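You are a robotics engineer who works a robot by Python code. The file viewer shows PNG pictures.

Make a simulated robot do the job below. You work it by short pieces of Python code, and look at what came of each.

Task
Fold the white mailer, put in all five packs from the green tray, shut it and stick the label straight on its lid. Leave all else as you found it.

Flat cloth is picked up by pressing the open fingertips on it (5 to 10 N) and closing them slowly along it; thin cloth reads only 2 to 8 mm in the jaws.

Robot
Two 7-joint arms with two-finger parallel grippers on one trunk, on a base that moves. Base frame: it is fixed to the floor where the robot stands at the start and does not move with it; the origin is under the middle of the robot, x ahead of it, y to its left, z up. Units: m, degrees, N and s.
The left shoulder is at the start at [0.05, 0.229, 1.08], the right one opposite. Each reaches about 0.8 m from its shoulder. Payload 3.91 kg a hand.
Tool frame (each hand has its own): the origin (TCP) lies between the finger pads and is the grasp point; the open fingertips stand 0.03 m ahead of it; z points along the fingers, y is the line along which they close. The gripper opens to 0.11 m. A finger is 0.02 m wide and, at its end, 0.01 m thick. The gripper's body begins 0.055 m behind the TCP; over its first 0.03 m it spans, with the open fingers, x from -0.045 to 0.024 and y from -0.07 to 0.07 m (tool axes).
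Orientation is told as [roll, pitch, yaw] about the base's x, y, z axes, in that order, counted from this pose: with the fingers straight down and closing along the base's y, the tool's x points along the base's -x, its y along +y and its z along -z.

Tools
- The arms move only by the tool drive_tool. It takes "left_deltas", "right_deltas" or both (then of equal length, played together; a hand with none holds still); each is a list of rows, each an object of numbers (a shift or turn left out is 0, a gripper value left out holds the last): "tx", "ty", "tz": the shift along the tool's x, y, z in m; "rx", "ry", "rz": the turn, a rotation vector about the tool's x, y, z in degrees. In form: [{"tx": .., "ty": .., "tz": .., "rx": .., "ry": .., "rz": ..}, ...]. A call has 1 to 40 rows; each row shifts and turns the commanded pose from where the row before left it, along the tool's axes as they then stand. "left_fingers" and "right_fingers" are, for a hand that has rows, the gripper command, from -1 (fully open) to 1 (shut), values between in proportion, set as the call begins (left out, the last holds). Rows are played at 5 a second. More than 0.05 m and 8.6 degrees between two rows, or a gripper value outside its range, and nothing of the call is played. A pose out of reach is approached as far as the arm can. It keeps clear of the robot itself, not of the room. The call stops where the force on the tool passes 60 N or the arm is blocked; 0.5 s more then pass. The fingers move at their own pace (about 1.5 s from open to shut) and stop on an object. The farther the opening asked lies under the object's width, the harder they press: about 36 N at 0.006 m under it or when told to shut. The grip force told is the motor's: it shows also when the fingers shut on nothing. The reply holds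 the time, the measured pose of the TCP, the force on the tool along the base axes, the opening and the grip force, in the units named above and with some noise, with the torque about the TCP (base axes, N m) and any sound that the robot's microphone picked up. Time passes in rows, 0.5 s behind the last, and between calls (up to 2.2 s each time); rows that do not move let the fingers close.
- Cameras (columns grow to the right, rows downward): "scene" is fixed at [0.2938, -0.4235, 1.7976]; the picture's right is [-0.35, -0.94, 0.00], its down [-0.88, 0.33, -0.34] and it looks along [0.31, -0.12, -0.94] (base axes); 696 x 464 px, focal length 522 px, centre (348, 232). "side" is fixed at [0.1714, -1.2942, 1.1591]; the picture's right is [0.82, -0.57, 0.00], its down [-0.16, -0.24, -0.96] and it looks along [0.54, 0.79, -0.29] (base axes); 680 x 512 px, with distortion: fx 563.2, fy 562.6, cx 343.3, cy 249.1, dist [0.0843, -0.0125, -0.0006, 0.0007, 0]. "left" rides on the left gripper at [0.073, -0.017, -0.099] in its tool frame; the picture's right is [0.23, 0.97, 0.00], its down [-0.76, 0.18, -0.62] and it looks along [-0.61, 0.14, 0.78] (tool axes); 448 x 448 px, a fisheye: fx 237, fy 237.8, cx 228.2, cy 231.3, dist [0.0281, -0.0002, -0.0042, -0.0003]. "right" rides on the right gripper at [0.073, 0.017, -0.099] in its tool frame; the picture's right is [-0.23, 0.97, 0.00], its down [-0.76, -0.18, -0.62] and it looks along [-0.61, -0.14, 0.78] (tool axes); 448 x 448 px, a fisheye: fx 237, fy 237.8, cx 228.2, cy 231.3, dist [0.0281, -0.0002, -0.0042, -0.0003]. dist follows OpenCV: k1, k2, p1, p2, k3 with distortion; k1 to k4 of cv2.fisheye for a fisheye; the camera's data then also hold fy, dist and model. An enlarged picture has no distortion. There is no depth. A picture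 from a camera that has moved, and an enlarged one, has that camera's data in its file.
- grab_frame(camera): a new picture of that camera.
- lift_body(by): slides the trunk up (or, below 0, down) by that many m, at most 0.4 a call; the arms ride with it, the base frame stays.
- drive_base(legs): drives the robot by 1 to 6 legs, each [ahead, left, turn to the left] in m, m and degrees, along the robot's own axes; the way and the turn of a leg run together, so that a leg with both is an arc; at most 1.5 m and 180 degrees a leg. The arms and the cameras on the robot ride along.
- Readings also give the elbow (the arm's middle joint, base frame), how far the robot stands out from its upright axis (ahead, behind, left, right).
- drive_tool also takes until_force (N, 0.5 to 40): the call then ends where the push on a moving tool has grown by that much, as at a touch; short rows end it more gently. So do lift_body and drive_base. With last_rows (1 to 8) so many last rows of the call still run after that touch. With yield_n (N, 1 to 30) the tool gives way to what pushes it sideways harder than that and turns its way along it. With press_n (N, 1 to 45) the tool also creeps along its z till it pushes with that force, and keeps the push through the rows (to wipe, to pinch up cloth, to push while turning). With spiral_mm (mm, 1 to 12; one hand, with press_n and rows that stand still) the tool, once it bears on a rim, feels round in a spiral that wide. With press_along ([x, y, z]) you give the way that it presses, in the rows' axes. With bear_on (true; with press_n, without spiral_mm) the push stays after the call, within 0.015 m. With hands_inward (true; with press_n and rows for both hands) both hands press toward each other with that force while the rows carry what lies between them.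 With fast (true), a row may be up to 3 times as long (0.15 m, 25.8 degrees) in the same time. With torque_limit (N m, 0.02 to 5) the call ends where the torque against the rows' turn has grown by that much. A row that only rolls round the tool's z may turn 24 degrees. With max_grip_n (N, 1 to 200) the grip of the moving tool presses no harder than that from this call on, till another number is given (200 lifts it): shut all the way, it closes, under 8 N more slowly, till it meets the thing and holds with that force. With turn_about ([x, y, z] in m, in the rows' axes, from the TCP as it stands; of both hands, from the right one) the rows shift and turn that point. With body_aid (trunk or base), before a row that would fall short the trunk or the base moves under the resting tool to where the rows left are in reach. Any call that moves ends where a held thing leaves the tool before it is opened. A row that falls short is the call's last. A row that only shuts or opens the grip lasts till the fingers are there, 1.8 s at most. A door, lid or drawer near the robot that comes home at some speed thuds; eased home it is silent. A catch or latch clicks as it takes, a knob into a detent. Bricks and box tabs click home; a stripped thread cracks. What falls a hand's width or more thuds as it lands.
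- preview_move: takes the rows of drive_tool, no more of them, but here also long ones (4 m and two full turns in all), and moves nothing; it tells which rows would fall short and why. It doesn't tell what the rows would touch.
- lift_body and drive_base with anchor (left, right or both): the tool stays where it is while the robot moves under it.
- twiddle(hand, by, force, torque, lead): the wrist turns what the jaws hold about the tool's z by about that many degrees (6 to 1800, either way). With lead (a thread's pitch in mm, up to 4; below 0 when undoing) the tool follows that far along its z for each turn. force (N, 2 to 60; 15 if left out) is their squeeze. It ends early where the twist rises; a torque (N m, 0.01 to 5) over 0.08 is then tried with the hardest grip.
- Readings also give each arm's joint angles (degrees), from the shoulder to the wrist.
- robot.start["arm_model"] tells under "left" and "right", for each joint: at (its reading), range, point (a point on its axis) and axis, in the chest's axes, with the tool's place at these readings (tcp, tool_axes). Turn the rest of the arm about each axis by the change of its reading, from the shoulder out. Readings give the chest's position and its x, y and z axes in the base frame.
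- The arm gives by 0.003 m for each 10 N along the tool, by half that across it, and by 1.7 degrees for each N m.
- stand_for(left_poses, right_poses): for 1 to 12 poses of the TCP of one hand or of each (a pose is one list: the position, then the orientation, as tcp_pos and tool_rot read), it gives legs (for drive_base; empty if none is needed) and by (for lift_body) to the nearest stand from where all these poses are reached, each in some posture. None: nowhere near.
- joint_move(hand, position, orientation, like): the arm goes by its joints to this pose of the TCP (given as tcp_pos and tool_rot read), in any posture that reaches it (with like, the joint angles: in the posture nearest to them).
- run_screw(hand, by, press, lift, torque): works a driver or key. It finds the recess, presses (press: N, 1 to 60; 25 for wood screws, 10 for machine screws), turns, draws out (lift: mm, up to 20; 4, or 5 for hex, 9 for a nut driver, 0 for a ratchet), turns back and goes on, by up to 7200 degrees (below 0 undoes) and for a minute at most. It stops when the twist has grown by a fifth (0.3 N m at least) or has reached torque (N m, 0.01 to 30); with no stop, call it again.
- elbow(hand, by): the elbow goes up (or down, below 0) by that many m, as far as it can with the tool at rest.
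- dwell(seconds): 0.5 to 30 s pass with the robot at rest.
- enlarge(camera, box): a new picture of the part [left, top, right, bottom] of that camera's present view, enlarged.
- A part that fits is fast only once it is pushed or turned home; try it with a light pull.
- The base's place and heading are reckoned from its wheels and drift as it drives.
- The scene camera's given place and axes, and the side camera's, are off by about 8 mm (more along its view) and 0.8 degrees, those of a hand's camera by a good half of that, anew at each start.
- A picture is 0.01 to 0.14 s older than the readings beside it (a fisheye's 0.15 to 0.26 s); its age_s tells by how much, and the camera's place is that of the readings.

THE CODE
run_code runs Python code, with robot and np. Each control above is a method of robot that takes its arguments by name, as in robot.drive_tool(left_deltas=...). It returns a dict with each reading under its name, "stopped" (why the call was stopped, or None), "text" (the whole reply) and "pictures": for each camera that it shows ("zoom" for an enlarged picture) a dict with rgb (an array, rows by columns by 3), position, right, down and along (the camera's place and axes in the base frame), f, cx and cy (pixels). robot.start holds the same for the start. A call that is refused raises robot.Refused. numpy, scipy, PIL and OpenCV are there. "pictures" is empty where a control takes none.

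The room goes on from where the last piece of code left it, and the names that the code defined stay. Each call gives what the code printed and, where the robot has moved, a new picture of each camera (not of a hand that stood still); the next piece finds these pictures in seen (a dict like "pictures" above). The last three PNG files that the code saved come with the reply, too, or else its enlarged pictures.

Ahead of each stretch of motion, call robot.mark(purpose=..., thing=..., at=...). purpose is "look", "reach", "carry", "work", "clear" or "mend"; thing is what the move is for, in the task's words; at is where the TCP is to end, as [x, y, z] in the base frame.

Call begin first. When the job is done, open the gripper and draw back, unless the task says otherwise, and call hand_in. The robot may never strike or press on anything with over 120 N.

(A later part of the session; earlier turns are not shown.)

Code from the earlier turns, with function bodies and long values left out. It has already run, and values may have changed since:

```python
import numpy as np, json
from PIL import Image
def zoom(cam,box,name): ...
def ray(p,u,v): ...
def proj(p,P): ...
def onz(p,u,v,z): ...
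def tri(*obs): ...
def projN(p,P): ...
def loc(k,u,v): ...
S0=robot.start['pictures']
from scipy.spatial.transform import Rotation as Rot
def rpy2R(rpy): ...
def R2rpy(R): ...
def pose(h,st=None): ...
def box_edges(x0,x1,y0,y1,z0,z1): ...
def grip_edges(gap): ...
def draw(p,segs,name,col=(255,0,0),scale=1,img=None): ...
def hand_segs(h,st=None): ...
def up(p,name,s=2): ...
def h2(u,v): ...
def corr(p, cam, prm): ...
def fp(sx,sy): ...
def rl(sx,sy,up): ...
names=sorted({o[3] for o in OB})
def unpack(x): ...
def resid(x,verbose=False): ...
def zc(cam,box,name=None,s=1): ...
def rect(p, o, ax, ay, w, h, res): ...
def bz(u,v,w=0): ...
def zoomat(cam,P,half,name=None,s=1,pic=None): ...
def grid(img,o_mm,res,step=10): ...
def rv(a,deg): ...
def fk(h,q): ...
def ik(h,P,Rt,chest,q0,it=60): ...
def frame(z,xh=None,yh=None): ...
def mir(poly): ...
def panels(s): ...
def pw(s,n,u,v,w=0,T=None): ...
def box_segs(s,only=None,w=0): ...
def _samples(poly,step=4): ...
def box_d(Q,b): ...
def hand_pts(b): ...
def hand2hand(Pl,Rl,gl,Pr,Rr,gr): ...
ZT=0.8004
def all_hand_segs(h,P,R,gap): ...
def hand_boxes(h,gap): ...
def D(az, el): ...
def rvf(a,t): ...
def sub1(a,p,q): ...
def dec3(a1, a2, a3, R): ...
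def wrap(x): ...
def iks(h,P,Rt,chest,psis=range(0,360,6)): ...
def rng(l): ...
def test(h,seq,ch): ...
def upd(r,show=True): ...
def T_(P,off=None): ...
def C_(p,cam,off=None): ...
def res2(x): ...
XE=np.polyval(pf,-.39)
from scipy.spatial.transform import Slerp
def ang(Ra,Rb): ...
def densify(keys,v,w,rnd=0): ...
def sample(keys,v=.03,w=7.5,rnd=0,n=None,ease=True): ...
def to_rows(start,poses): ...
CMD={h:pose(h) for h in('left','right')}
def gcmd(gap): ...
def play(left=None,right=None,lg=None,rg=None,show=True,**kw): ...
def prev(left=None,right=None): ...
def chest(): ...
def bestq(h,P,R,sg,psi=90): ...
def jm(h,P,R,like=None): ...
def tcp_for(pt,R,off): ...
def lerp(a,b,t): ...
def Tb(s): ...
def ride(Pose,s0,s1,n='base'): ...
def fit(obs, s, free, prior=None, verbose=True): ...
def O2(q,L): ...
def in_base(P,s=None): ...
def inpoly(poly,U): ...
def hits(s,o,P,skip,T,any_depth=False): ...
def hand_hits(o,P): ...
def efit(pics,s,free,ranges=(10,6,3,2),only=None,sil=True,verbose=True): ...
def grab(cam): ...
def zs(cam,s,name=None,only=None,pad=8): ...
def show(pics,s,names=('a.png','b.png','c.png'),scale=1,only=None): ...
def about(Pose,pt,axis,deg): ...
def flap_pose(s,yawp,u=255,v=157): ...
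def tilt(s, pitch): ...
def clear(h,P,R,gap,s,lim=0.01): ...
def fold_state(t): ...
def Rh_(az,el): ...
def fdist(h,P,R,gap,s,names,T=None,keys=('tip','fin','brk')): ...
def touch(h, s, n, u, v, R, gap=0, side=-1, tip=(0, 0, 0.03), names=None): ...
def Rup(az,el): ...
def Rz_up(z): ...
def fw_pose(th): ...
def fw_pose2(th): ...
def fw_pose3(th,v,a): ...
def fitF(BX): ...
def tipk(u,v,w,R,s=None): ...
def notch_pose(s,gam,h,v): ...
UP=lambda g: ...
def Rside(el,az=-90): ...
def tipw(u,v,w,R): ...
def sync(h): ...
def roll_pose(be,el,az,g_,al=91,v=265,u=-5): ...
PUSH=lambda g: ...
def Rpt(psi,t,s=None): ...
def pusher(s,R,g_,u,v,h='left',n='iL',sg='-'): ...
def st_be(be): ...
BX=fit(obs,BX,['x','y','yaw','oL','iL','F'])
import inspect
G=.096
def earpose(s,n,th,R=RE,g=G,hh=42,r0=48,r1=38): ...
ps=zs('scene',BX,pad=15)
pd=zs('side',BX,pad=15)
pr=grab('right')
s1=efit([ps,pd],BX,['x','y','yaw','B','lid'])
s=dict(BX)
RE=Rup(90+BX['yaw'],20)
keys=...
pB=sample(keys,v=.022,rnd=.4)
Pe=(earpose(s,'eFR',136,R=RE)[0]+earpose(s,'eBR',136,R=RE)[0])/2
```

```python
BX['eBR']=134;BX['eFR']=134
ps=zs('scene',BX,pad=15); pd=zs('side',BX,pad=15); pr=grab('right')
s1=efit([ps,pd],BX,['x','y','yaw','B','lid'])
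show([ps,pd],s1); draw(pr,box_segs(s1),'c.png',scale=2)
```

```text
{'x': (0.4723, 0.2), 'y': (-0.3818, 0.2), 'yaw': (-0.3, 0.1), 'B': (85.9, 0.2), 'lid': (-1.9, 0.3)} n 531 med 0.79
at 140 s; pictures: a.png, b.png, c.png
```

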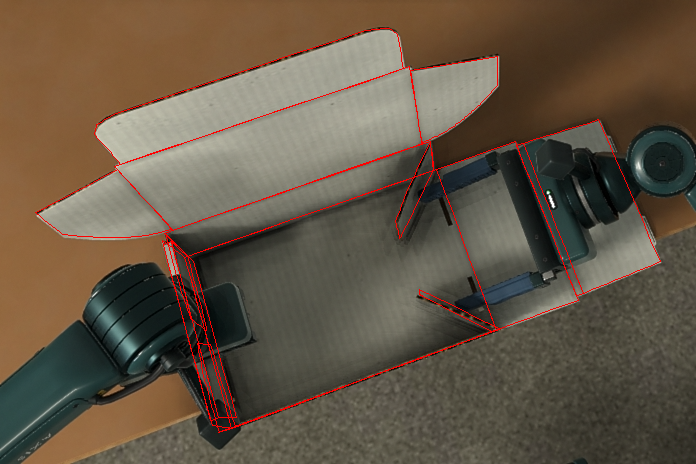

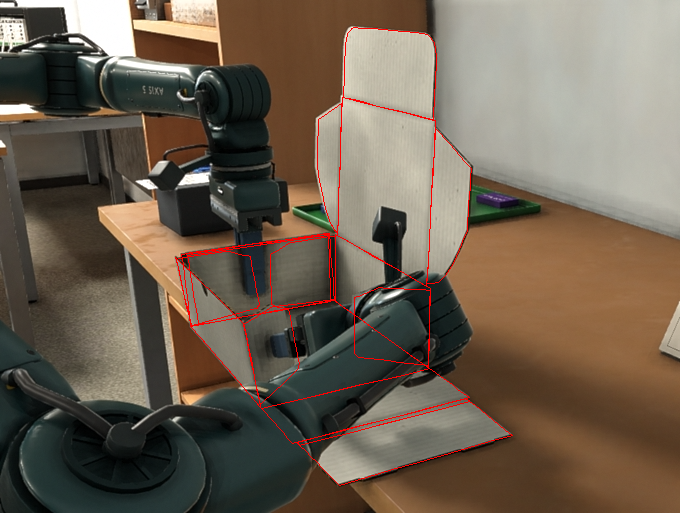

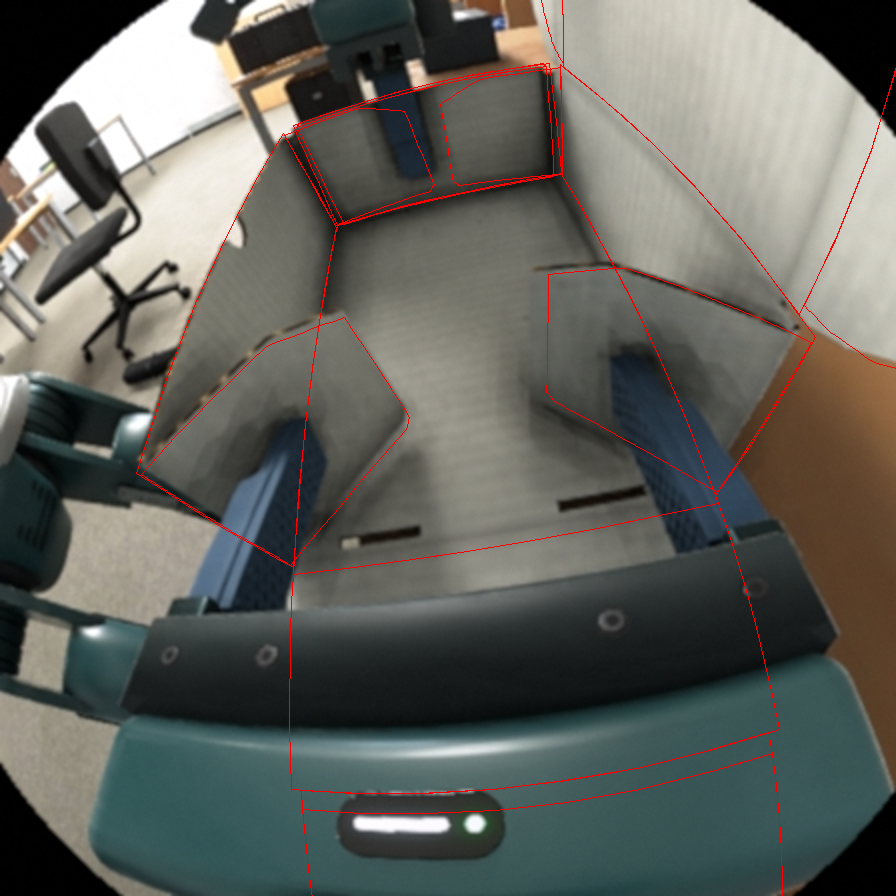

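```python
BX.update(s1)
def RS(az,el): return rv([0,0,1],BX['yaw'])@frame(D(az,el),xh=D(az+90,0))
sE=dict(BX);sE.update(eFR=82,eBR=80)
R0=RS(50,12)
under=tipk(-67,-258,-19,R0)
V=np.vstack([hand_pts(b)@R0.T+under[0] for k,b in hand_boxes('right',0).items()])
print('max x',V[:,0].max(),'edge',XE+(-.39-(-.64))*np.tan(np.radians(.24)),clear('right',*under,0,sE,.03))
def sst(o,phi=0):
    t=dict(sE);t.update(oR=o,sR=phi/2,iR=phi/2)
    if o>60: t.update(eFR=90,eBR=90)
    return t
RAISE=[(0,50,12,-66),(8,50,12,-66),(16,52,13,-64),(30,60,16,-52),(45,68,20,-38),(60,76,25,-25),(75,84,30,-14),(88,90,35,-8)]
kR=[]
for o,az,el,u in RAISE:
    R=RS(az,el)
    P,_=pusher(sst(o),R,0,u,-262,h='right',n='iR',sg='+');kR.append((P,R))
    print(o,in_base(P+R@[0,0,.03]),clear('right',P,R,0,sst(o),.012))
ROLL=[(0,35,45),(20,39,45),(45,46,45),(70,54,45),(90,62,45),(110,71,46),(130,81,47),(148,90,48)]
kO=[]
for phi,el,r_ in ROLL:
    R=RS(90,el);P,_=pusher(sst(90,phi),R,.07,-8,-217.5-r_,h='right',n='iR',sg='+');kO.append((P,R))
    print(phi,in_base(P+R@[0,0,.03]),clear('right',P,R,.07,sst(90,phi),.012),hand2hand(*pose('left'),.009,P,R,.07))
test('right',[('under',*under)]+[(f'r{i}',*k) for i,k in enumerate(kR)]+[(f'o{i}',*k) for i,k in enumerate(kO)],chest())
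```

```text
max x 0.4127436626248819 edge 0.4179059810452275 {'tip+/iR': 1.6, 'fin+/iR': -1.5, 'tip-/iR': 11.5, 'fin-/iR': 11.0}
0 [ -66.4 -262.5  -22.9] {'tip+/iR': 5.4, 'fin+/iR': 0.1}
8 [ -66.4 -263.3    0.2] {'tip+/iR': 5.1, 'fin+/iR': 0.0}
16 [ -64.4 -260.8   22. ] {'tip+/iR': 2.4, 'fin+/iR': 0.1}
30 [ -52.4 -250.    55.1] {'tip+/iR': 0.4, 'fin+/iR': 0.1, 'tip-/iR': 9.4}
45 [ -38.4 -230.9   84.7] {'tip+/iR': 0.1, 'fin+/iR': 6.3, 'tip-/iR': 8.8}
60 [ -25.3 -204.1  108.8] {'tip+/iR': 0.1, 'tip-/iR': 8.1}
75 [ -14.2 -171.   125. ] {'tip+/iR': 0.2, 'tip-/iR': 7.0}
88 [  -8.  -139.   131.3] {'tip+/iR': 0.1, 'tip-/iR': 5.2}
0 [  -8.  -154.8  103.4] {'tip+/iR': 0.1} (125, ('wrist', 'tip+'))
20 [  -8.  -138.9  103.4] {'tip+/iR': 0.1} (113, ('wrist', 'tip+'))
45 [  -8.  -122.    95.6] {'tip+/iR': 0.1} (99, ('wrist', 'tip+'))
70 [  -8.  -113.1   83.1] {'tip-/oR': 11.9, 'tip+/iR': 0.1} (91, ('wrist', 'tip+'))
90 [  -8.  -111.6   72. ] {'tip+/iR': 0.2} (88, ('wrist', 'tip+'))
110 [  -8.  -113.8   61.6] {'tip+/iR': 0.1} (73, ('wrist', 'cam'))
130 [  -8.  -120.9   52. ] {'tip+/iR': 0.2} (56, ('wrist', 'cam'))
148 [  -8.  -131.1   45.4] {'tip+/iR': 0.2} (44, ('wrist', 'cam'))
under    | q6+ [[54, 96], [126, 180]] [-38, 55, 6, 116, -37, 30, 166] | q6- [[54, 66], [90, 180]] [-38, 55, 6, 116, 143, -31, -14]
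r0       | q6+ [[54, 96], [126, 180]] [-37, 55, 6, 114, -36, 32, 166] | q6- [[54, 66], [90, 180]] [-37, 55, 6, 114, 144, -32, -14]
r1       | q6+ [[12, 96], [120, 180]] [-40, 56, 11, 118, -38, 31, 170] | q6- [[12, 66], [90, 180]] [-40, 56, 11, 118, 142, -31, -10]
r2       | q6+ [[0, 60], [72, 90], [108, 180]] [-44, 64, 13, 120, -30, 28, 169] | q6- [[0, 60], [84, 180]] [-41, 59, 14, 120, 139, -32, -3]
r3       | q6+ [[0, 84], [102, 180]] [-31, 62, 15, 120, -51, 41, -167] | q6- [[0, 60], [84, 180]] [-34, 67, 14, 120, 137, -37, 7]
r4       | q6+ [[12, 72], [90, 180]] [-16, 74, 2, 118, -45, 43, -165] | q6- [[12, 54], [78, 180]] [-16, 74, 2, 118, 135, -43, 15]
r5       | q6+ [[18, 66], [84, 174]] [26, 77, -33, 116, -47, 48, -157] | q6- [[18, 48], [78, 174]] [26, 77, -33, 116, 133, -48, 23]
r6       | q6+ [[30, 60], [78, 168]] [61, 72, -65, 112, -49, 54, -153] | q6- [[30, 42], [72, 168]] [61, 72, -65, 112, 131, -54, 27]
r7       | q6+ [[36, 54], [72, 168]] [75, 64, -75, 109, -52, 58, -148] | q6- [[36, 42], [66, 168]] [75, 64, -75, 109, 128, -58, 32]
o0       | q6+ [[30, 54], [78, 168]] [68, 65, -72, 107, -52, 58, -153] | q6- [[30, 42], [66, 168]] [68, 65, -72, 107, 128, -58, 27]
o1       | q6+ [[36, 48], [66, 162]] [72, 63, -75, 109, -58, 58, -146] | q6- [[36, 36], [66, 162]] [72, 63, -75, 109, 122, -58, 34]
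o2       | q6+ [[42, 42], [54, 162]] [77, 58, -78, 110, -66, 60, -136] | q6- [[54, 162]] [77, 58, -78, 110, 114, -60, 44]
o3       | q6+ [[48, 156]] [79, 54, -80, 110, -74, 64, -128] | q6- [[48, 156]] [79, 54, -80, 110, 106, -64, 52]
o4       | q6+ [[48, 150]] [81, 50, -81, 110, -81, 70, -122] | q6- [[48, 150]] [81, 50, -81, 110, 99, -70, 58]
o5       | q6+ [[42, 138]] [82, 45, -82, 109, -86, 77, -116] | q6- [[42, 138]] [82, 45, -82, 109, 94, -77, 64]
o6       | q6+ [[36, 132]] [83, 40, -83, 108, -91, 86, -112] | q6- [[36, 132]] [83, 40, -83, 108, 89, -86, 68]
o7       | q6+ [[36, 120]] [83, 36, -84, 107, -95, 94, -109] | q6- [[36, 120]] [83, 36, -84, 107, 85, -94, 71]
at 140 s; pictures: none, as the robot has not moved
```

```python
print(pose('left'),kO[-1])
```

```text
(array([ 0.4593, -0.2555,  0.8601]), array([[-0.7565,  0.136 ,  0.6397],
       [ 0.654 ,  0.159 ,  0.7396],
       [-0.0011,  0.9779, -0.2092]])) (array([ 0.4635, -0.5129,  0.8773]), array([[-1.    ,  0.0061,  0.    ],
       [ 0.0061,  1.    ,  0.    ],
       [ 0.    ,  0.    , -1.    ]]))
at 140 s; pictures: none, as the robot has not moved
```

```python
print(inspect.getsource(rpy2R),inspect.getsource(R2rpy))
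RU=R0.copy();R0=np.diag([-1.,1,-1])
print(pose('left'),hand2hand(*pose('left'),.009,*kO[-1],.07), ang(pose('right')[1],CMD['right'][1]))
import types
used=set()
for k,f in list(globals().items()):
    if isinstance(f,types.FunctionType) and f.__globals__ is globals():
        def names(c):
            o=set(c.co_names)
            for x in c.co_consts:
                if isinstance(x,types.CodeType): o|=names(x)
            return o
        for n in names(f.__code__):
            if n in globals() and not isinstance(globals()[n],(types.FunctionType,types.ModuleType)): used.add(n)
print('globals used by helpers:',sorted(used))
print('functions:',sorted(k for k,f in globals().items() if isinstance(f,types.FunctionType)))
```

```text
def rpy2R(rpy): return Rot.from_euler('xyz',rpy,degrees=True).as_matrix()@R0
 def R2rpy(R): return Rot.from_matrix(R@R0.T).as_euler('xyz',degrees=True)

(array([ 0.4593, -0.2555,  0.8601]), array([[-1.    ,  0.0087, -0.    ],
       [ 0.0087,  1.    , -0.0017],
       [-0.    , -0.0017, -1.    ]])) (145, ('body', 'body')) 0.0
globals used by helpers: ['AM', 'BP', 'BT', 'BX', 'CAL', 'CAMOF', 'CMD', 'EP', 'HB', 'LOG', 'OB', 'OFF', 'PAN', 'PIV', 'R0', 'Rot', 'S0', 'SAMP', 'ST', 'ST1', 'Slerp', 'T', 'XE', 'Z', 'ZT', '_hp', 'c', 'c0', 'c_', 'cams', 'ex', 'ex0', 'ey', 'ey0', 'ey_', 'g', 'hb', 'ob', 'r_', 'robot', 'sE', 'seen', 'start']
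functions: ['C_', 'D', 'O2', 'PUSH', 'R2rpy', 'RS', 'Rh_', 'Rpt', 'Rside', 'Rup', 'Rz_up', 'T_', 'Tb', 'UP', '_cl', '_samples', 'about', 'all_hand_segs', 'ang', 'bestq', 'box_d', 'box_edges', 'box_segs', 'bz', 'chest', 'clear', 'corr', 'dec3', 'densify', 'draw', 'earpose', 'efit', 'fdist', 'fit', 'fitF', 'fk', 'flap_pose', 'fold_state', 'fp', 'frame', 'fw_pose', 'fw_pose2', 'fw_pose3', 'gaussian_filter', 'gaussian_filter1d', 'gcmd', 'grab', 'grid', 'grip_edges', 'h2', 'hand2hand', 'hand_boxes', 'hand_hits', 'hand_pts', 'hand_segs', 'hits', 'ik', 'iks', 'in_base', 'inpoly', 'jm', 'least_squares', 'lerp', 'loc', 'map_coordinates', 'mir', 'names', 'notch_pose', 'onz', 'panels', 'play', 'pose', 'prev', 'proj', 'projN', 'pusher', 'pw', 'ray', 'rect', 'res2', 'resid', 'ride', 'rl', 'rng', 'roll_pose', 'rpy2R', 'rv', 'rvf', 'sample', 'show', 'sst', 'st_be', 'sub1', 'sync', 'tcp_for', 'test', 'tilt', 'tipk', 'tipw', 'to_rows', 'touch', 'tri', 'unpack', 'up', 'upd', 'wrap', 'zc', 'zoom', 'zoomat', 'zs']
at 140 s; pictures: none, as the robot has not moved
```

```python
def slp(Ra,Rb,f): return Slerp([0,1],Rot.from_matrix([Ra,Rb]))(f).as_matrix()
Rc=CMD['right'][1]
Ph=(earpose(BX,'eFR',135,R=Rc)[0]+earpose(BX,'eBR',135,R=Rc)[0])/2
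print(np.round((Ph-CMD['right'][0])*1000,1))
keys=[(Ph,Rc),tipk(-8,-165,52,slp(Rc,RU,.1)),tipk(-60,-245,58,slp(Rc,RU,.55)),tipk(-106,-285,25,slp(Rc,RU,.85)),tipk(-102,-292,-29,RU),tipk(-68,-260,-31,RU)]
pT=sample(keys,v=.028,w=8,rnd=.7)
print(len(pT))
for i,(P,R) in enumerate(pT): print(in_base(P+R@[0,0,.03]),clear('right',P,R,max(0,.096-.0146*i),sE,.015))
old=CMD['right'];CMD['right']=(Ph,Rc);prev(right=pT);CMD['right']=old
```

```text
[ 3.8 -0.8 -0.2]
16
[  -1.9 -113.    45.7] {'tip-/eFR': -6.0, 'fin-/eFR': 5.4, 'tip+/eBR': -6.4, 'fin+/eBR': 4.3}
[  -5.2 -138.7   48.8] {'tip-/eFR': 2.7, 'tip+/eBR': 0.7}
[ -10.2 -161.9   51.2] {}
[ -18.4 -180.2   52.6] {}
[ -28.3 -196.1   53.6] {}
[ -38.4 -211.6   54.7] {}
[ -48.5 -227.1   55.9] {}
[ -59.3 -241.9   55. ] {}
[ -71.5 -254.8   49. ] {}
[ -84.7 -266.6   39.7] {}
[ -96.7 -277.6   28.8] {}
[-103.1 -285.2   12.2] {}
[-102.  -288.2   -9.4] {}
[ -93.6 -283.2  -25. ] {}
[ -77.4 -268.7  -30.1] {'fin+/iR': 12.0}
[ -68. -260.  -31.] {'tip+/iR': 13.6, 'fin+/iR': 8.2}
every row is in reach
at 140 s; pictures: scene, side
```

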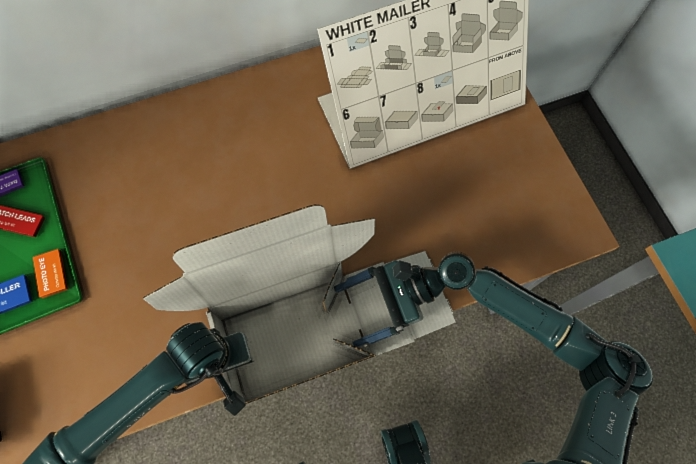

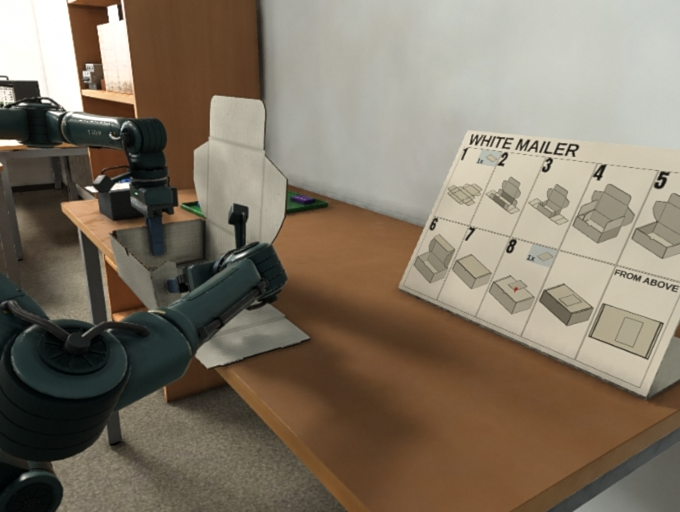

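```python
Ph=Ph+np.array([-.0005,.0012,0])
robot.mark(purpose='work',thing='mailer: crease both right ears',at=[float(x) for x in Ph])
r=play(right=[(Ph,Rc)]*30)
robot.mark(purpose='reach',thing='mailer: right side wall',at=[float(x) for x in pT[-1][0]])
r=play(right=pT,rg=0)
```

```text
t 146.0 stopped: None
  left [0.4593, -0.2555, 0.8601] [-0.2, 0.0, -0.5] F [0.8, 3.5, 8.2] M [0.06, 0.08, 0.1] gap 0.0089 34.3 q [83.3, 39.2, -87.5, 108.2, -95.4, 89.9, -111.7]
  right [0.4706, -0.5071, 0.8554] [0.2, 70.0, -90.6] F [-1.4, -1.7, -0.3] M [0.03, 0.0, 0.01] gap 0.0957 0.1 q [36.6, 51.3, -48.1, 100.4, 123.9, -55.4, 106.3]
  > right joints allow a turn about the tool's z of: [90.0, -290.0]
  err right [ 0.3  1.8 -0.9] 0.3
t 150.2 stopped: None
  left [0.4593, -0.2556, 0.8601] [-0.2, 0.0, -0.6] F [0.4, 1.4, 7.4] M [0.05, 0.07, 0.02] gap 0.0089 34.2 q [83.5, 39.1, -87.4, 108.2, -95.3, 90.1, -111.8]
  right [0.3843, -0.6637, 0.7749] [78.1, 0.0, -40.0] F [0.1, -0.5, 0.5] M [-0.01, -0.01, -0.01] gap 0.0 28.1 q [-30.8, 30.8, 17.2, 112.8, 111.8, -52.1, 6.0]
  > right joints allow a turn about the tool's z of: [200.0, -180.0]
  err right [ 0.5  0.1 -2.2] 0.4
at 150 s; pictures: scene, right, side
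```

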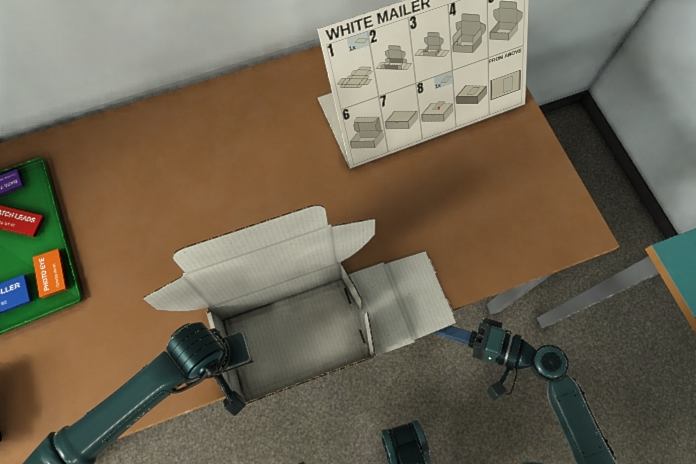

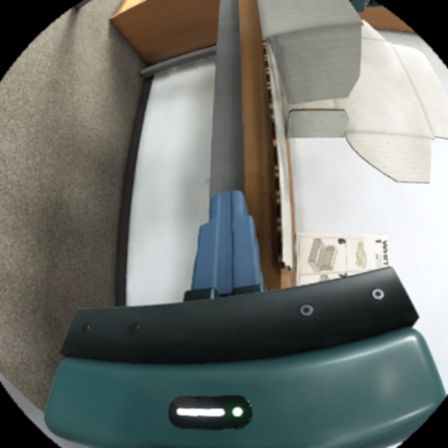

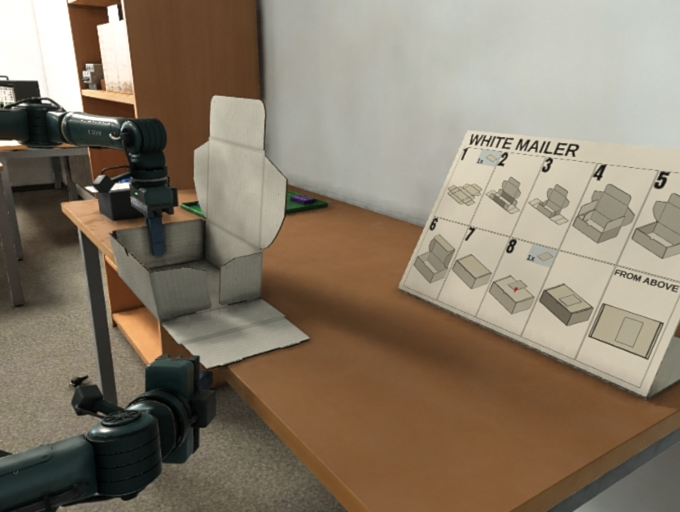

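```python
BX['eBR']=82;BX['eFR']=84
ps=zs('scene',BX,pad=15); pd=zs('side',BX,pad=15); pr=grab('right')
s1=efit([ps,pd],BX,['x','y','yaw','B','lid','eBR','eFR','oR'])
show([ps,pd],s1); draw(pr,box_segs(s1),'c.png',scale=2)
```

```text
{'x': (0.4715, 0.2), 'y': (-0.3822, 0.2), 'yaw': (-0.4, 0.0), 'B': (85.8, 0.2), 'lid': (-1.9, 0.3), 'eBR': (78.6, 1.7), 'eFR': (47.5, 14.1), 'oR': (-0.1, 0.1)} n 678 med 0.91
at 150 s; pictures: a.png, b.png, c.png
```

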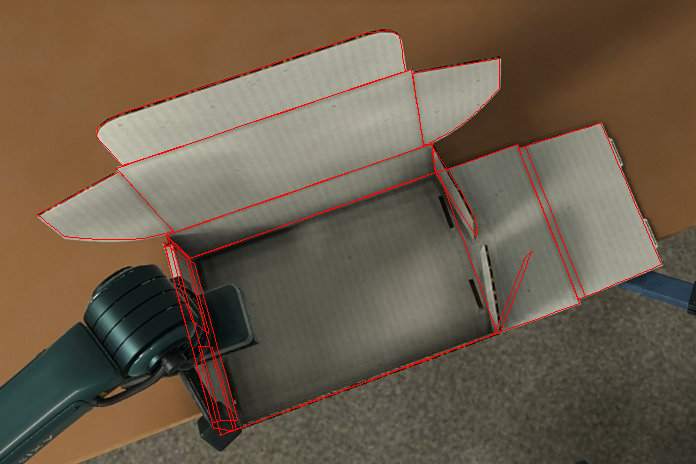

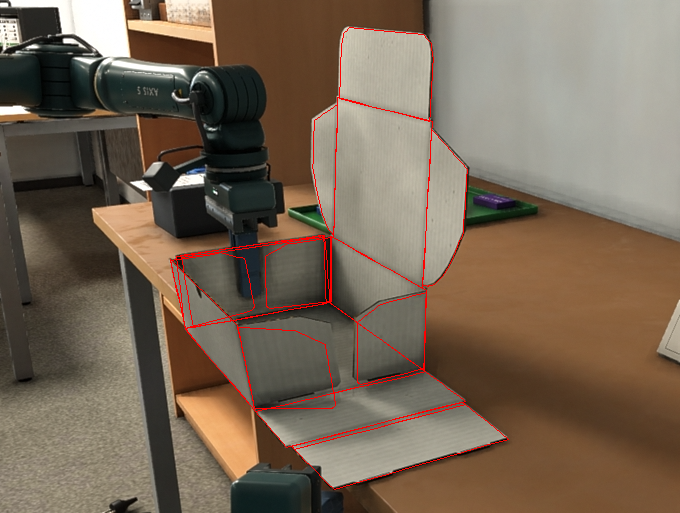

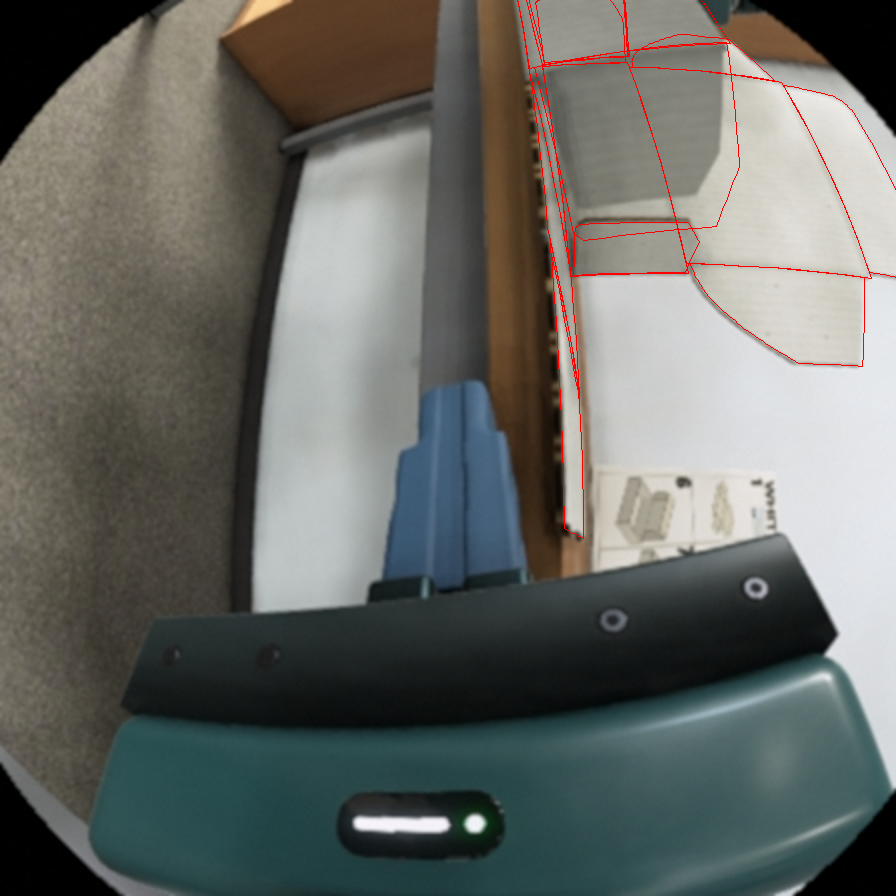

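```python
s1['eFR']=79;s1['oR']=0;BX.update(s1);sE=dict(BX)
RAISE=[(0,50,12,-67,125),(6,50,12,-66,108),(14,50,12,-65,90),(25,50,12,-63,74),(37,51,12,-61,70),(50,54,13,-56,70),(62,62,15,-45,70),(73,73,19,-31,70),(82,83,24,-18,70),(89,90,28,-8,70)]
kR=[]
for o,az,el,u,rr in RAISE:
    R=RS(az,el)
    t=sst(o)
    P,_=touch('right',t,'oR',u,-128-rr,R,0,names=['oR','sR','iR'],tip=(0,.008,.03));kR.append((P,R))
    V=np.vstack([hand_pts(b)@R.T+P for k,b in hand_boxes('right',0).items()]);lo=V[V[:,2]<ZT+.003]
    print(o,in_base(P+R@[0,0,.03]),clear('right',P,R,0,t,.012),'maxx low',round(lo[:,0].max(),4) if len(lo) else None)
pU=sample([CMD['right']]+kR,v=.016,w=6,rnd=.4);print(len(pU));prev(right=pU)
```

```text
0 [ -68.1 -254.3  -22.4] {'tip+/iR': 5.1, 'fin+/iR': 0.0} maxx low 0.4104
6 [ -67.1 -237.9   -8.4] {'tip+/iR': 5.3, 'fin+/iR': 0.1} maxx low 0.4116
14 [ -66.1 -218.5    6.1] {'tip+/oR': 3.2, 'tip+/sR': 2.9, 'tip+/iR': 2.8, 'fin+/iR': 0.1} maxx low 0.41
25 [ -64.1 -198.8   18.1] {'tip+/oR': 0.1, 'fin+/oR': 10.5, 'tip-/oR': 9.3, 'tip+/sR': 2.3, 'fin+/sR': 7.6, 'tip+/iR': 4.2, 'fin+/iR': 2.3} maxx low 0.3656
37 [ -62.  -189.    29.3] {'tip+/oR': 0.0, 'fin+/oR': 8.1, 'tip-/oR': 8.1, 'tip+/sR': 5.4, 'fin+/sR': 7.0, 'tip+/iR': 8.7, 'fin+/iR': 6.6, 'body/iR': 10.7} maxx low 0.3682
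50 [ -57.1 -179.4   41.7] {'tip+/oR': 0.1, 'fin+/oR': 11.1, 'tip-/oR': 6.8, 'tip+/sR': 7.3, 'fin+/sR': 8.7, 'tip+/iR': 11.2, 'fin+/iR': 8.7} maxx low None
62 [ -46.  -168.2   51.1] {'tip+/oR': 0.1, 'tip-/oR': 5.9, 'tip+/sR': 8.5} maxx low None
73 [ -31.8 -155.8   57.9] {'tip+/oR': 0.2, 'tip-/oR': 5.5, 'tip+/sR': 8.6} maxx low None
82 [ -18.4 -144.2   61.6] {'tip+/oR': 0.0, 'tip-/oR': 5.0, 'tip+/sR': 8.4} maxx low None
89 [  -8.  -135.    62.9] {'tip+/eFR': 4.3, 'tip-/eFR': 9.0, 'tip+/eBR': 9.5, 'tip-/eBR': 11.9, 'tip+/oR': 0.0, 'tip-/oR': 4.4, 'tip+/sR': 8.4} maxx low None
15
every row is in reach
at 150 s; pictures: scene, side
```

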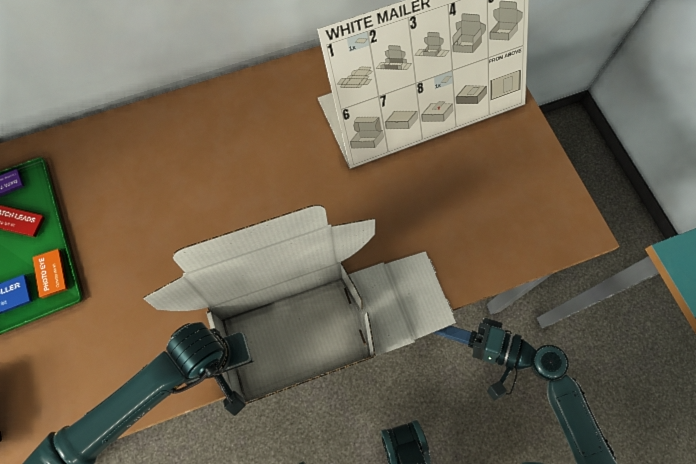

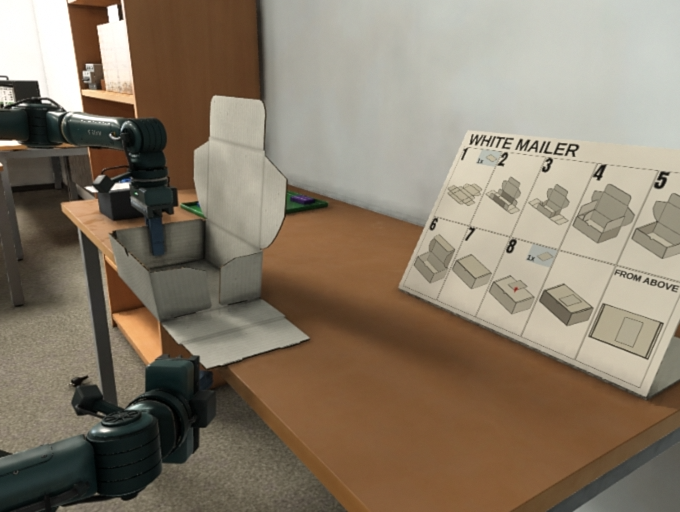

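```python
robot.mark(purpose='work',thing='mailer: right side wall',at=[float(x) for x in pU[-1][0]])
pU=sample([CMD['right']]+kR,v=.012,w=5,rnd=.5)
r=play(right=pU)
```

```text
t 154.3 stopped: None
  left [0.4602, -0.2551, 0.8605] [-0.1, 0.0, 0.2] F [2.6, 1.1, 7.0] M [0.05, 0.22, 0.37] gap 0.0087 34.1 q [83.4, 39.1, -87.4, 108.1, -95.3, 90.0, -111.1]
  right [0.4614, -0.5427, 0.8789] [62.2, 0.0, 0.1] F [-1.6, -1.3, -0.6] M [-0.05, -0.01, 0.07] gap 0.0 27.9 q [24.8, 42.5, -20.3, 104.6, 104.1, -77.9, 30.9]
  > right joints allow a turn about the tool's z of: [150.0, -200.0]
  err right [-0.9  0.9  0. ] 0.6
at 154 s; pictures: scene, right, side
```

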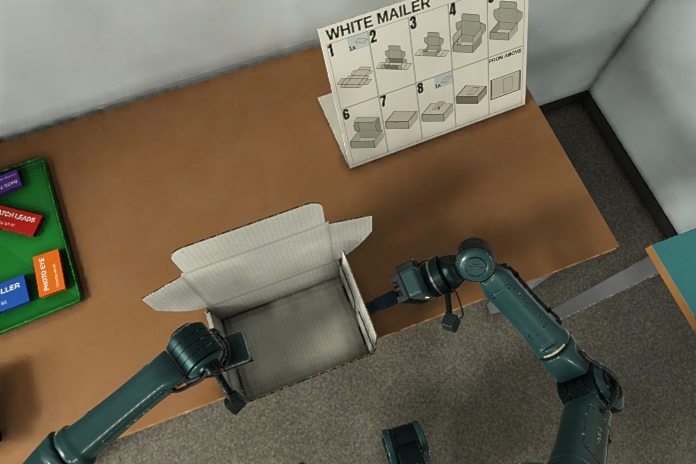

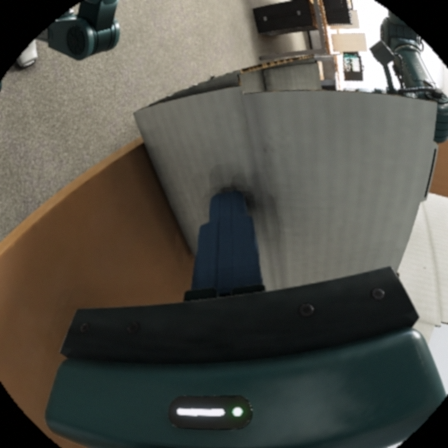

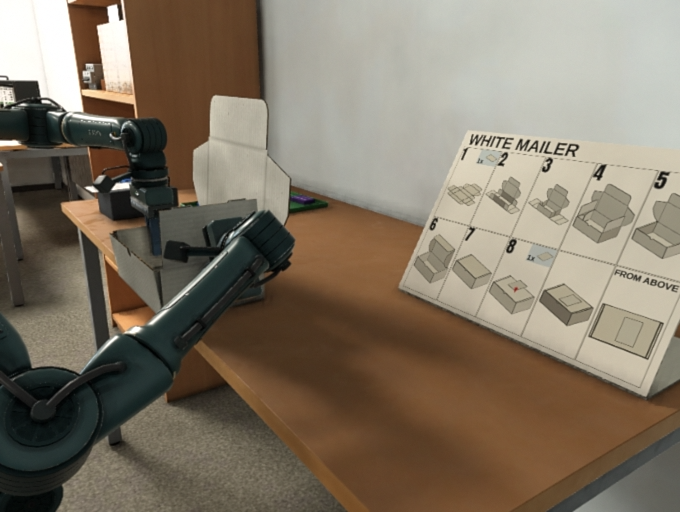

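```python
BX.update(oR=88,eFR=90,eBR=90)
ps=zs('scene',BX,pad=15); pd=zs('side',BX,pad=15); pr=grab('right')
s1=efit([ps,pd,pr],BX,['x','y','yaw','B','lid','oR'])
show([ps,pd],s1); 
q=zoomat('scene',pw(s1,'base',0,-125,60),55,'c.png',pic=S0)
```

```text
{'x': (0.4756, 0.2), 'y': (-0.3813, 0.4), 'yaw': (0.9, 0.1), 'B': (86.1, 0.2), 'lid': (-2.0, 0.3), 'oR': (88.8, 0.1)} n 552 med 1.03
at 154 s; pictures: a.png, b.png, c.png
```

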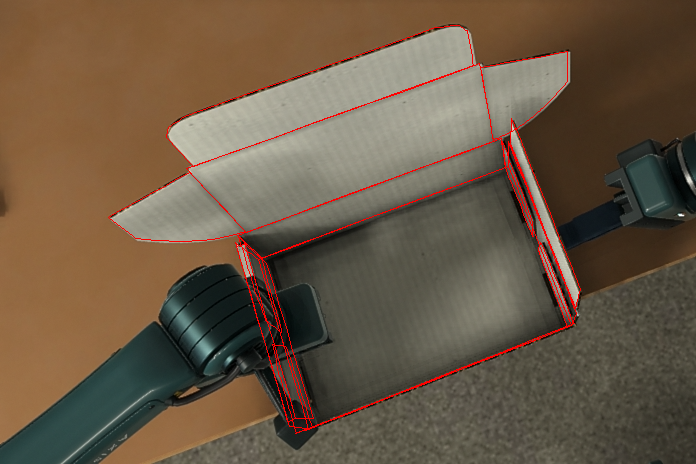

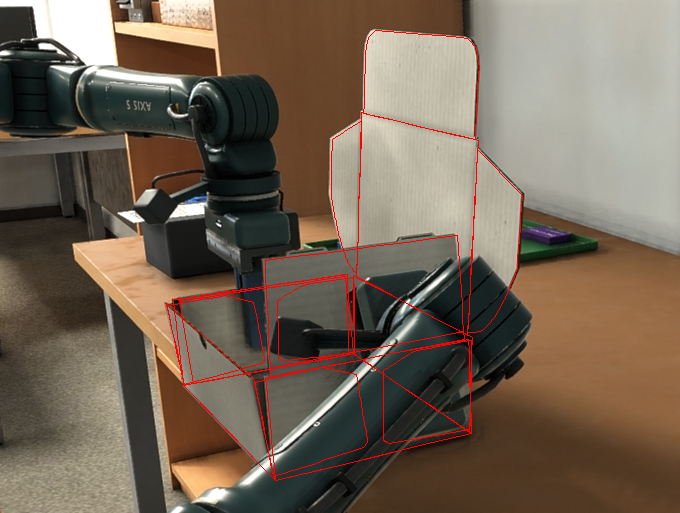

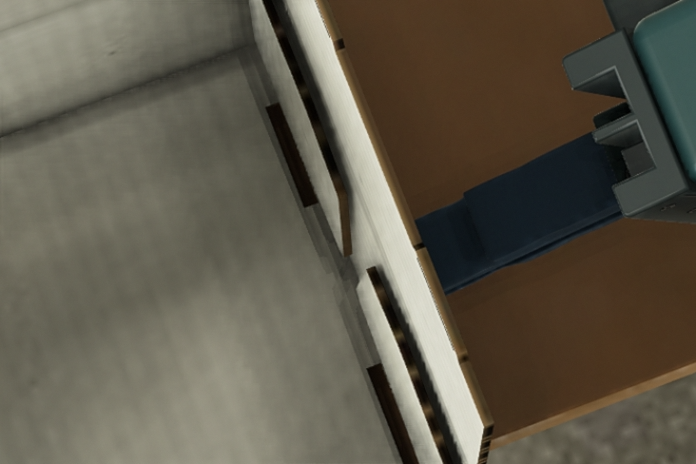

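```python
BX.update(s1);BX['x']=.4745;BX['yaw']=.6;sE=dict(BX)
ROLL=[(0,35,45),(20,39,45),(45,46,45),(70,54,45),(90,62,45),(110,71,46),(130,81,47),(148,90,48)]
kO=[]
for phi,el,rr in ROLL:
    R=RS(90,el);P,_=pusher(sst(90,phi),R,.07,-6,-217.5-rr,h='right',n='iR',sg='+');kO.append((P,R))
p0=CMD['right'];pO=[]
for i,f in enumerate([.22,.43,.64,.84,1.]):
    pO.append((p0[0]+(kO[0][0]-p0[0])*f+np.array([0,-[.004,.004,.003,.002,.001][i],0]),slp(p0[1],kO[0][1],f)))
robot.mark(purpose='work',thing='mailer: right inner wall',at=[float(x) for x in kO[-1][0]])
r=play(right=pO,rg=.07)
r=play(right=sample([CMD['right']]+kO[1:],v=.006,w=3.5,rnd=.5,ease=False),until_force=12)
print(in_base(pose('right')[0]+pose('right')[1]@[0,0,.03]))
```

```text
t 155.8 stopped: None
  left [0.4601, -0.2556, 0.8605] [-0.3, 0.0, -0.4] F [2.3, 0.2, 6.7] M [0.03, -0.02, 0.1] gap 0.0088 33.9 q [83.4, 39.1, -87.3, 108.2, -95.2, 89.9, -111.7]
  right [0.4705, -0.5609, 0.9209] [54.8, 0.3, 0.9] F [-0.9, -1.4, -0.6] M [-0.03, 0.01, 0.05] gap 0.0694 0.0 q [34.5, 45.2, -21.9, 104.7, 103.7, -84.9, 37.9]
  > right joints allow a turn about the tool's z of: [140.0, -210.0]
  err right [ 0.1  0.7 -1.6] 0.5
t 160.4 stopped: None
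  left [0.4597, -0.2562, 0.8604] [-0.1, -0.1, -0.6] F [1.3, 0.2, 7.1] M [0.0, 0.02, 0.05] gap 0.0088 34.3 q [83.5, 38.9, -87.4, 108.2, -95.3, 90.1, -111.7]
  right [0.4674, -0.5118, 0.8752] [0.1, 0.3, 1.0] F [-0.7, 1.6, 2.4] M [0.15, 0.06, 0.0] gap 0.0699 1.4 q [69.4, 32.9, -66.9, 105.6, 76.4, -105.2, 66.6]
  > right joints allow a turn about the tool's z of: [100.0, -240.0]
  err right [-2.5  0.6 -2.1] 0.5
[  -8.6 -130.4   43.3]
at 160 s; pictures: scene, right, side
```

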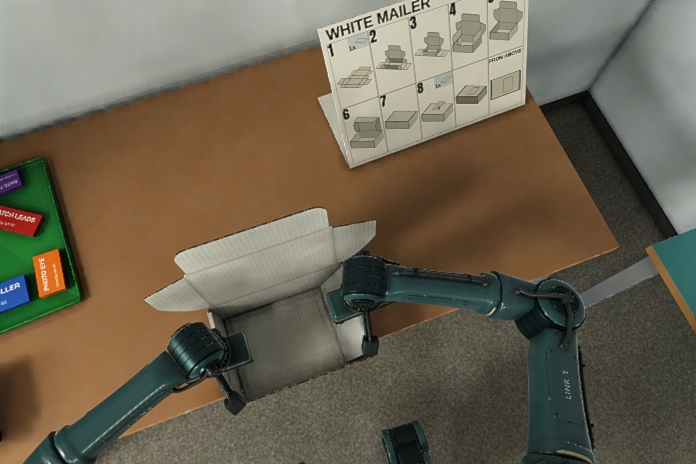

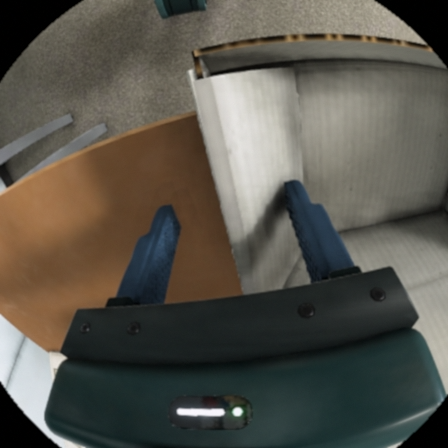

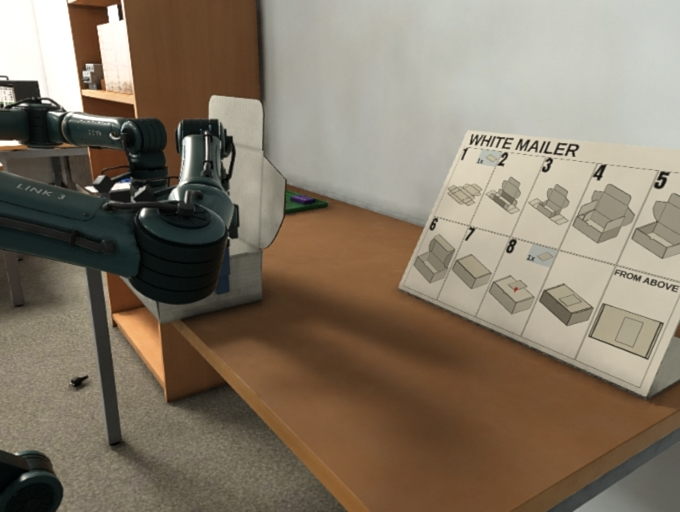

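```python
BX.update(oR=90,sR=74,iR=74,yaw=-.6,x=.471)
ps=zs('scene',BX,pad=15); pd=zs('side',BX,pad=15); pr=grab('right')
s1=efit([ps,pd,pr],BX,['x','y','yaw','B','lid'])
show([ps,pd],s1); draw(pr,box_segs(s1),'c.png',scale=2)
print(in_base(pose('left')[0],s1),in_base(pose('right')[0],s1))
```

```text
{'x': (0.4729, 0.2), 'y': (-0.3819, 0.3), 'yaw': (-0.7, 0.1), 'B': (87.4, 0.3), 'lid': (-2.8, 0.4)} n 424 med 0.79
[-14.6 125.5  58.5] [  -3.9 -130.    73.3]
at 160 s; pictures: a.png, b.png, c.png
```

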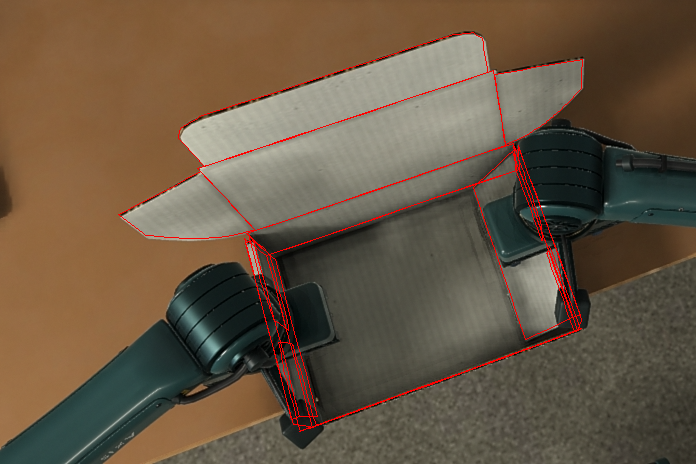

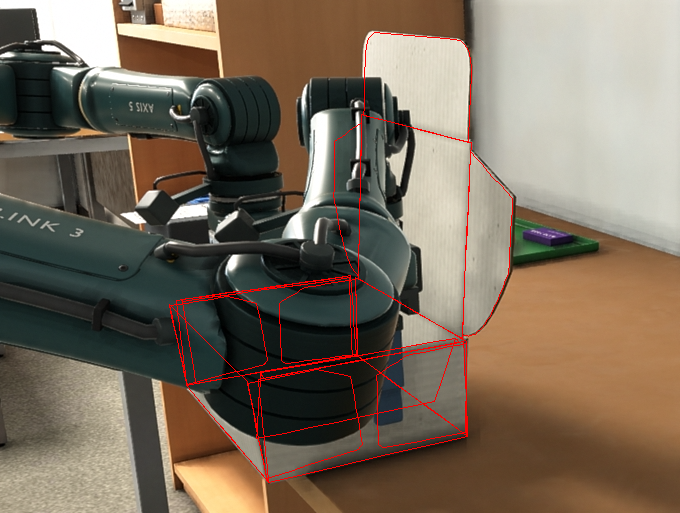

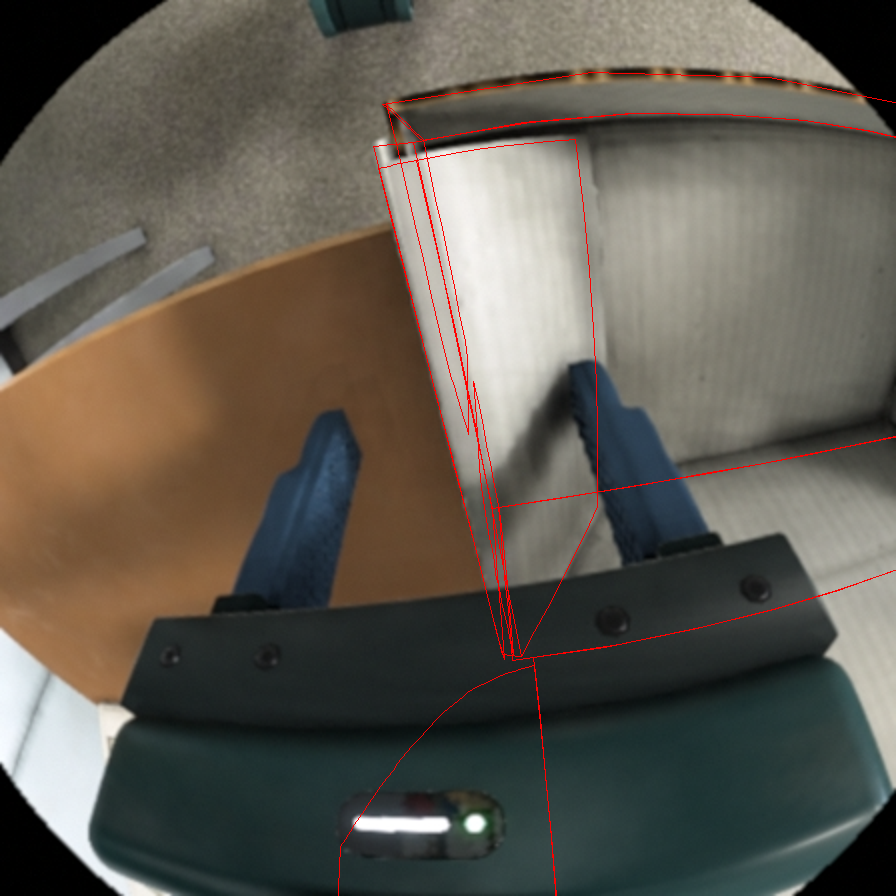

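```python
BX.update(s1);BX['x']=.472
R=RS(90,90)
pS=[tipk(-4,v,h,R) for v,h in[(-126,40),(-121,35),(-119,32),(-121,31),(-123.5,30),(-124.3,30),(-124.3,30),(-124.3,30),(-124.3,30),(-124.3,30)]]
robot.mark(purpose='work',thing='mailer: lock right side wall',at=[float(x) for x in pS[-1][0]])
r=play(right=pS,rg=0)
print(r['text'])
```

```text
t 162.5 stopped: None
  left [0.4597, -0.2552, 0.8621] [-0.1, -0.1, -0.6] F [0.9, 0.9, 5.9] M [0.08, 0.1, 0.08] gap 0.0088 34.1 q [83.3, 39.0, -87.5, 108.1, -95.4, 89.9, -111.8]
  right [0.4678, -0.5057, 0.8666] [-0.2, -0.4, -0.5] F [-0.7, -0.4, 10.6] M [0.02, 0.03, 0.05] gap 0.0085 36.4 q [70.8, 32.7, -70.8, 105.4, 76.2, -102.3, 69.3]
  > right joints allow a turn about the tool's z of: [100.0, -240.0]
  err right [1.3 0.4 4.7] 0.5
t: 162.5
left_tcp_pos: [0.4597, -0.2552, 0.8621]
left_tool_rot: [-0.1, -0.1, -0.6]
left_contact_force: [0.9, 0.9, 5.9]
left_mean force: [2.1, 1.7, 7.0]
left_moment: [0.08, 0.1, 0.08]
left_finger_gap: 0.0088
left_grip_force: 34.1
left_joint angles: [83.3, 39.0, -87.5, 108.1, -95.4, 89.9, -111.8]
left_elbow: [0.3335, 0.0163, 1.0532]
right_tcp_pos: [0.4678, -0.5057, 0.8666]
right_tool_rot: [-0.2, -0.4, -0.5]
right_contact_force: [-0.7, -0.4, 10.6]
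right_mean force: [-1.0, -0.71, 10.65]
right_moment: [0.02, 0.03, 0.05]
right_finger_gap: 0.0085
right_grip_force: 36.4
right_joint angles: [70.8, 32.7, -70.8, 105.4, 76.2, -102.3, 69.3]
right_elbow: [0.3424, -0.7718, 1.0003]
right joints allow a turn about the tool's z of: [100.0, -240.0]
trunk travel left (down, up): [-0.3, 0.203]
robot x, y, heading: [0.035, -0.3912, 0.3]
stands out: [0.479, 0.295, 0.468, 0.446]
chest position: [0.0328, -0.3927, 1.0803]
chest axes: [[1.0, 0.0042, 0.0012], [-0.0042, 1.0, -0.0001], [-0.0012, 0.0001, 1.0]]
at 163 s; pictures: scene, right, side
```

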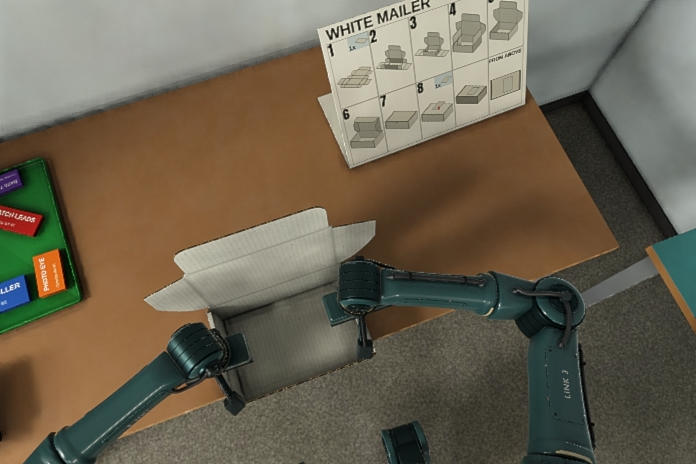

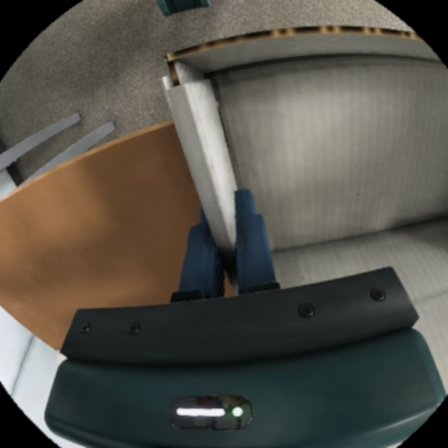

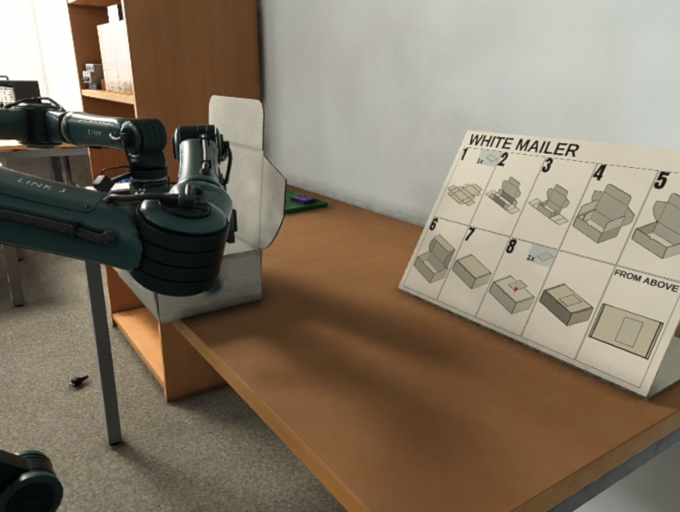

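```python
BX.update(oR=90,sR=90,iR=90)
a=zc('right',[150,30,300,180]);b=zc('left',[170,40,320,190])
im=Image.new('RGB',(896*2,896));im.paste(Image.fromarray(a['rgb']).resize((896,896),Image.BICUBIC),(0,0));im.paste(Image.fromarray(b['rgb']).resize((896,896),Image.BICUBIC),(896,0));im.save('a.png')
ts=zc('scene',[0,140,180,350],'b.png',s=2)
td=zc('side',[70,150,340,260],'c.png',s=2)
print(ts['rgb'].shape,td['rgb'].shape)
```

```text
(464, 696, 3) (513, 680, 3)
at 163 s; pictures: a.png, b.png, c.png
```

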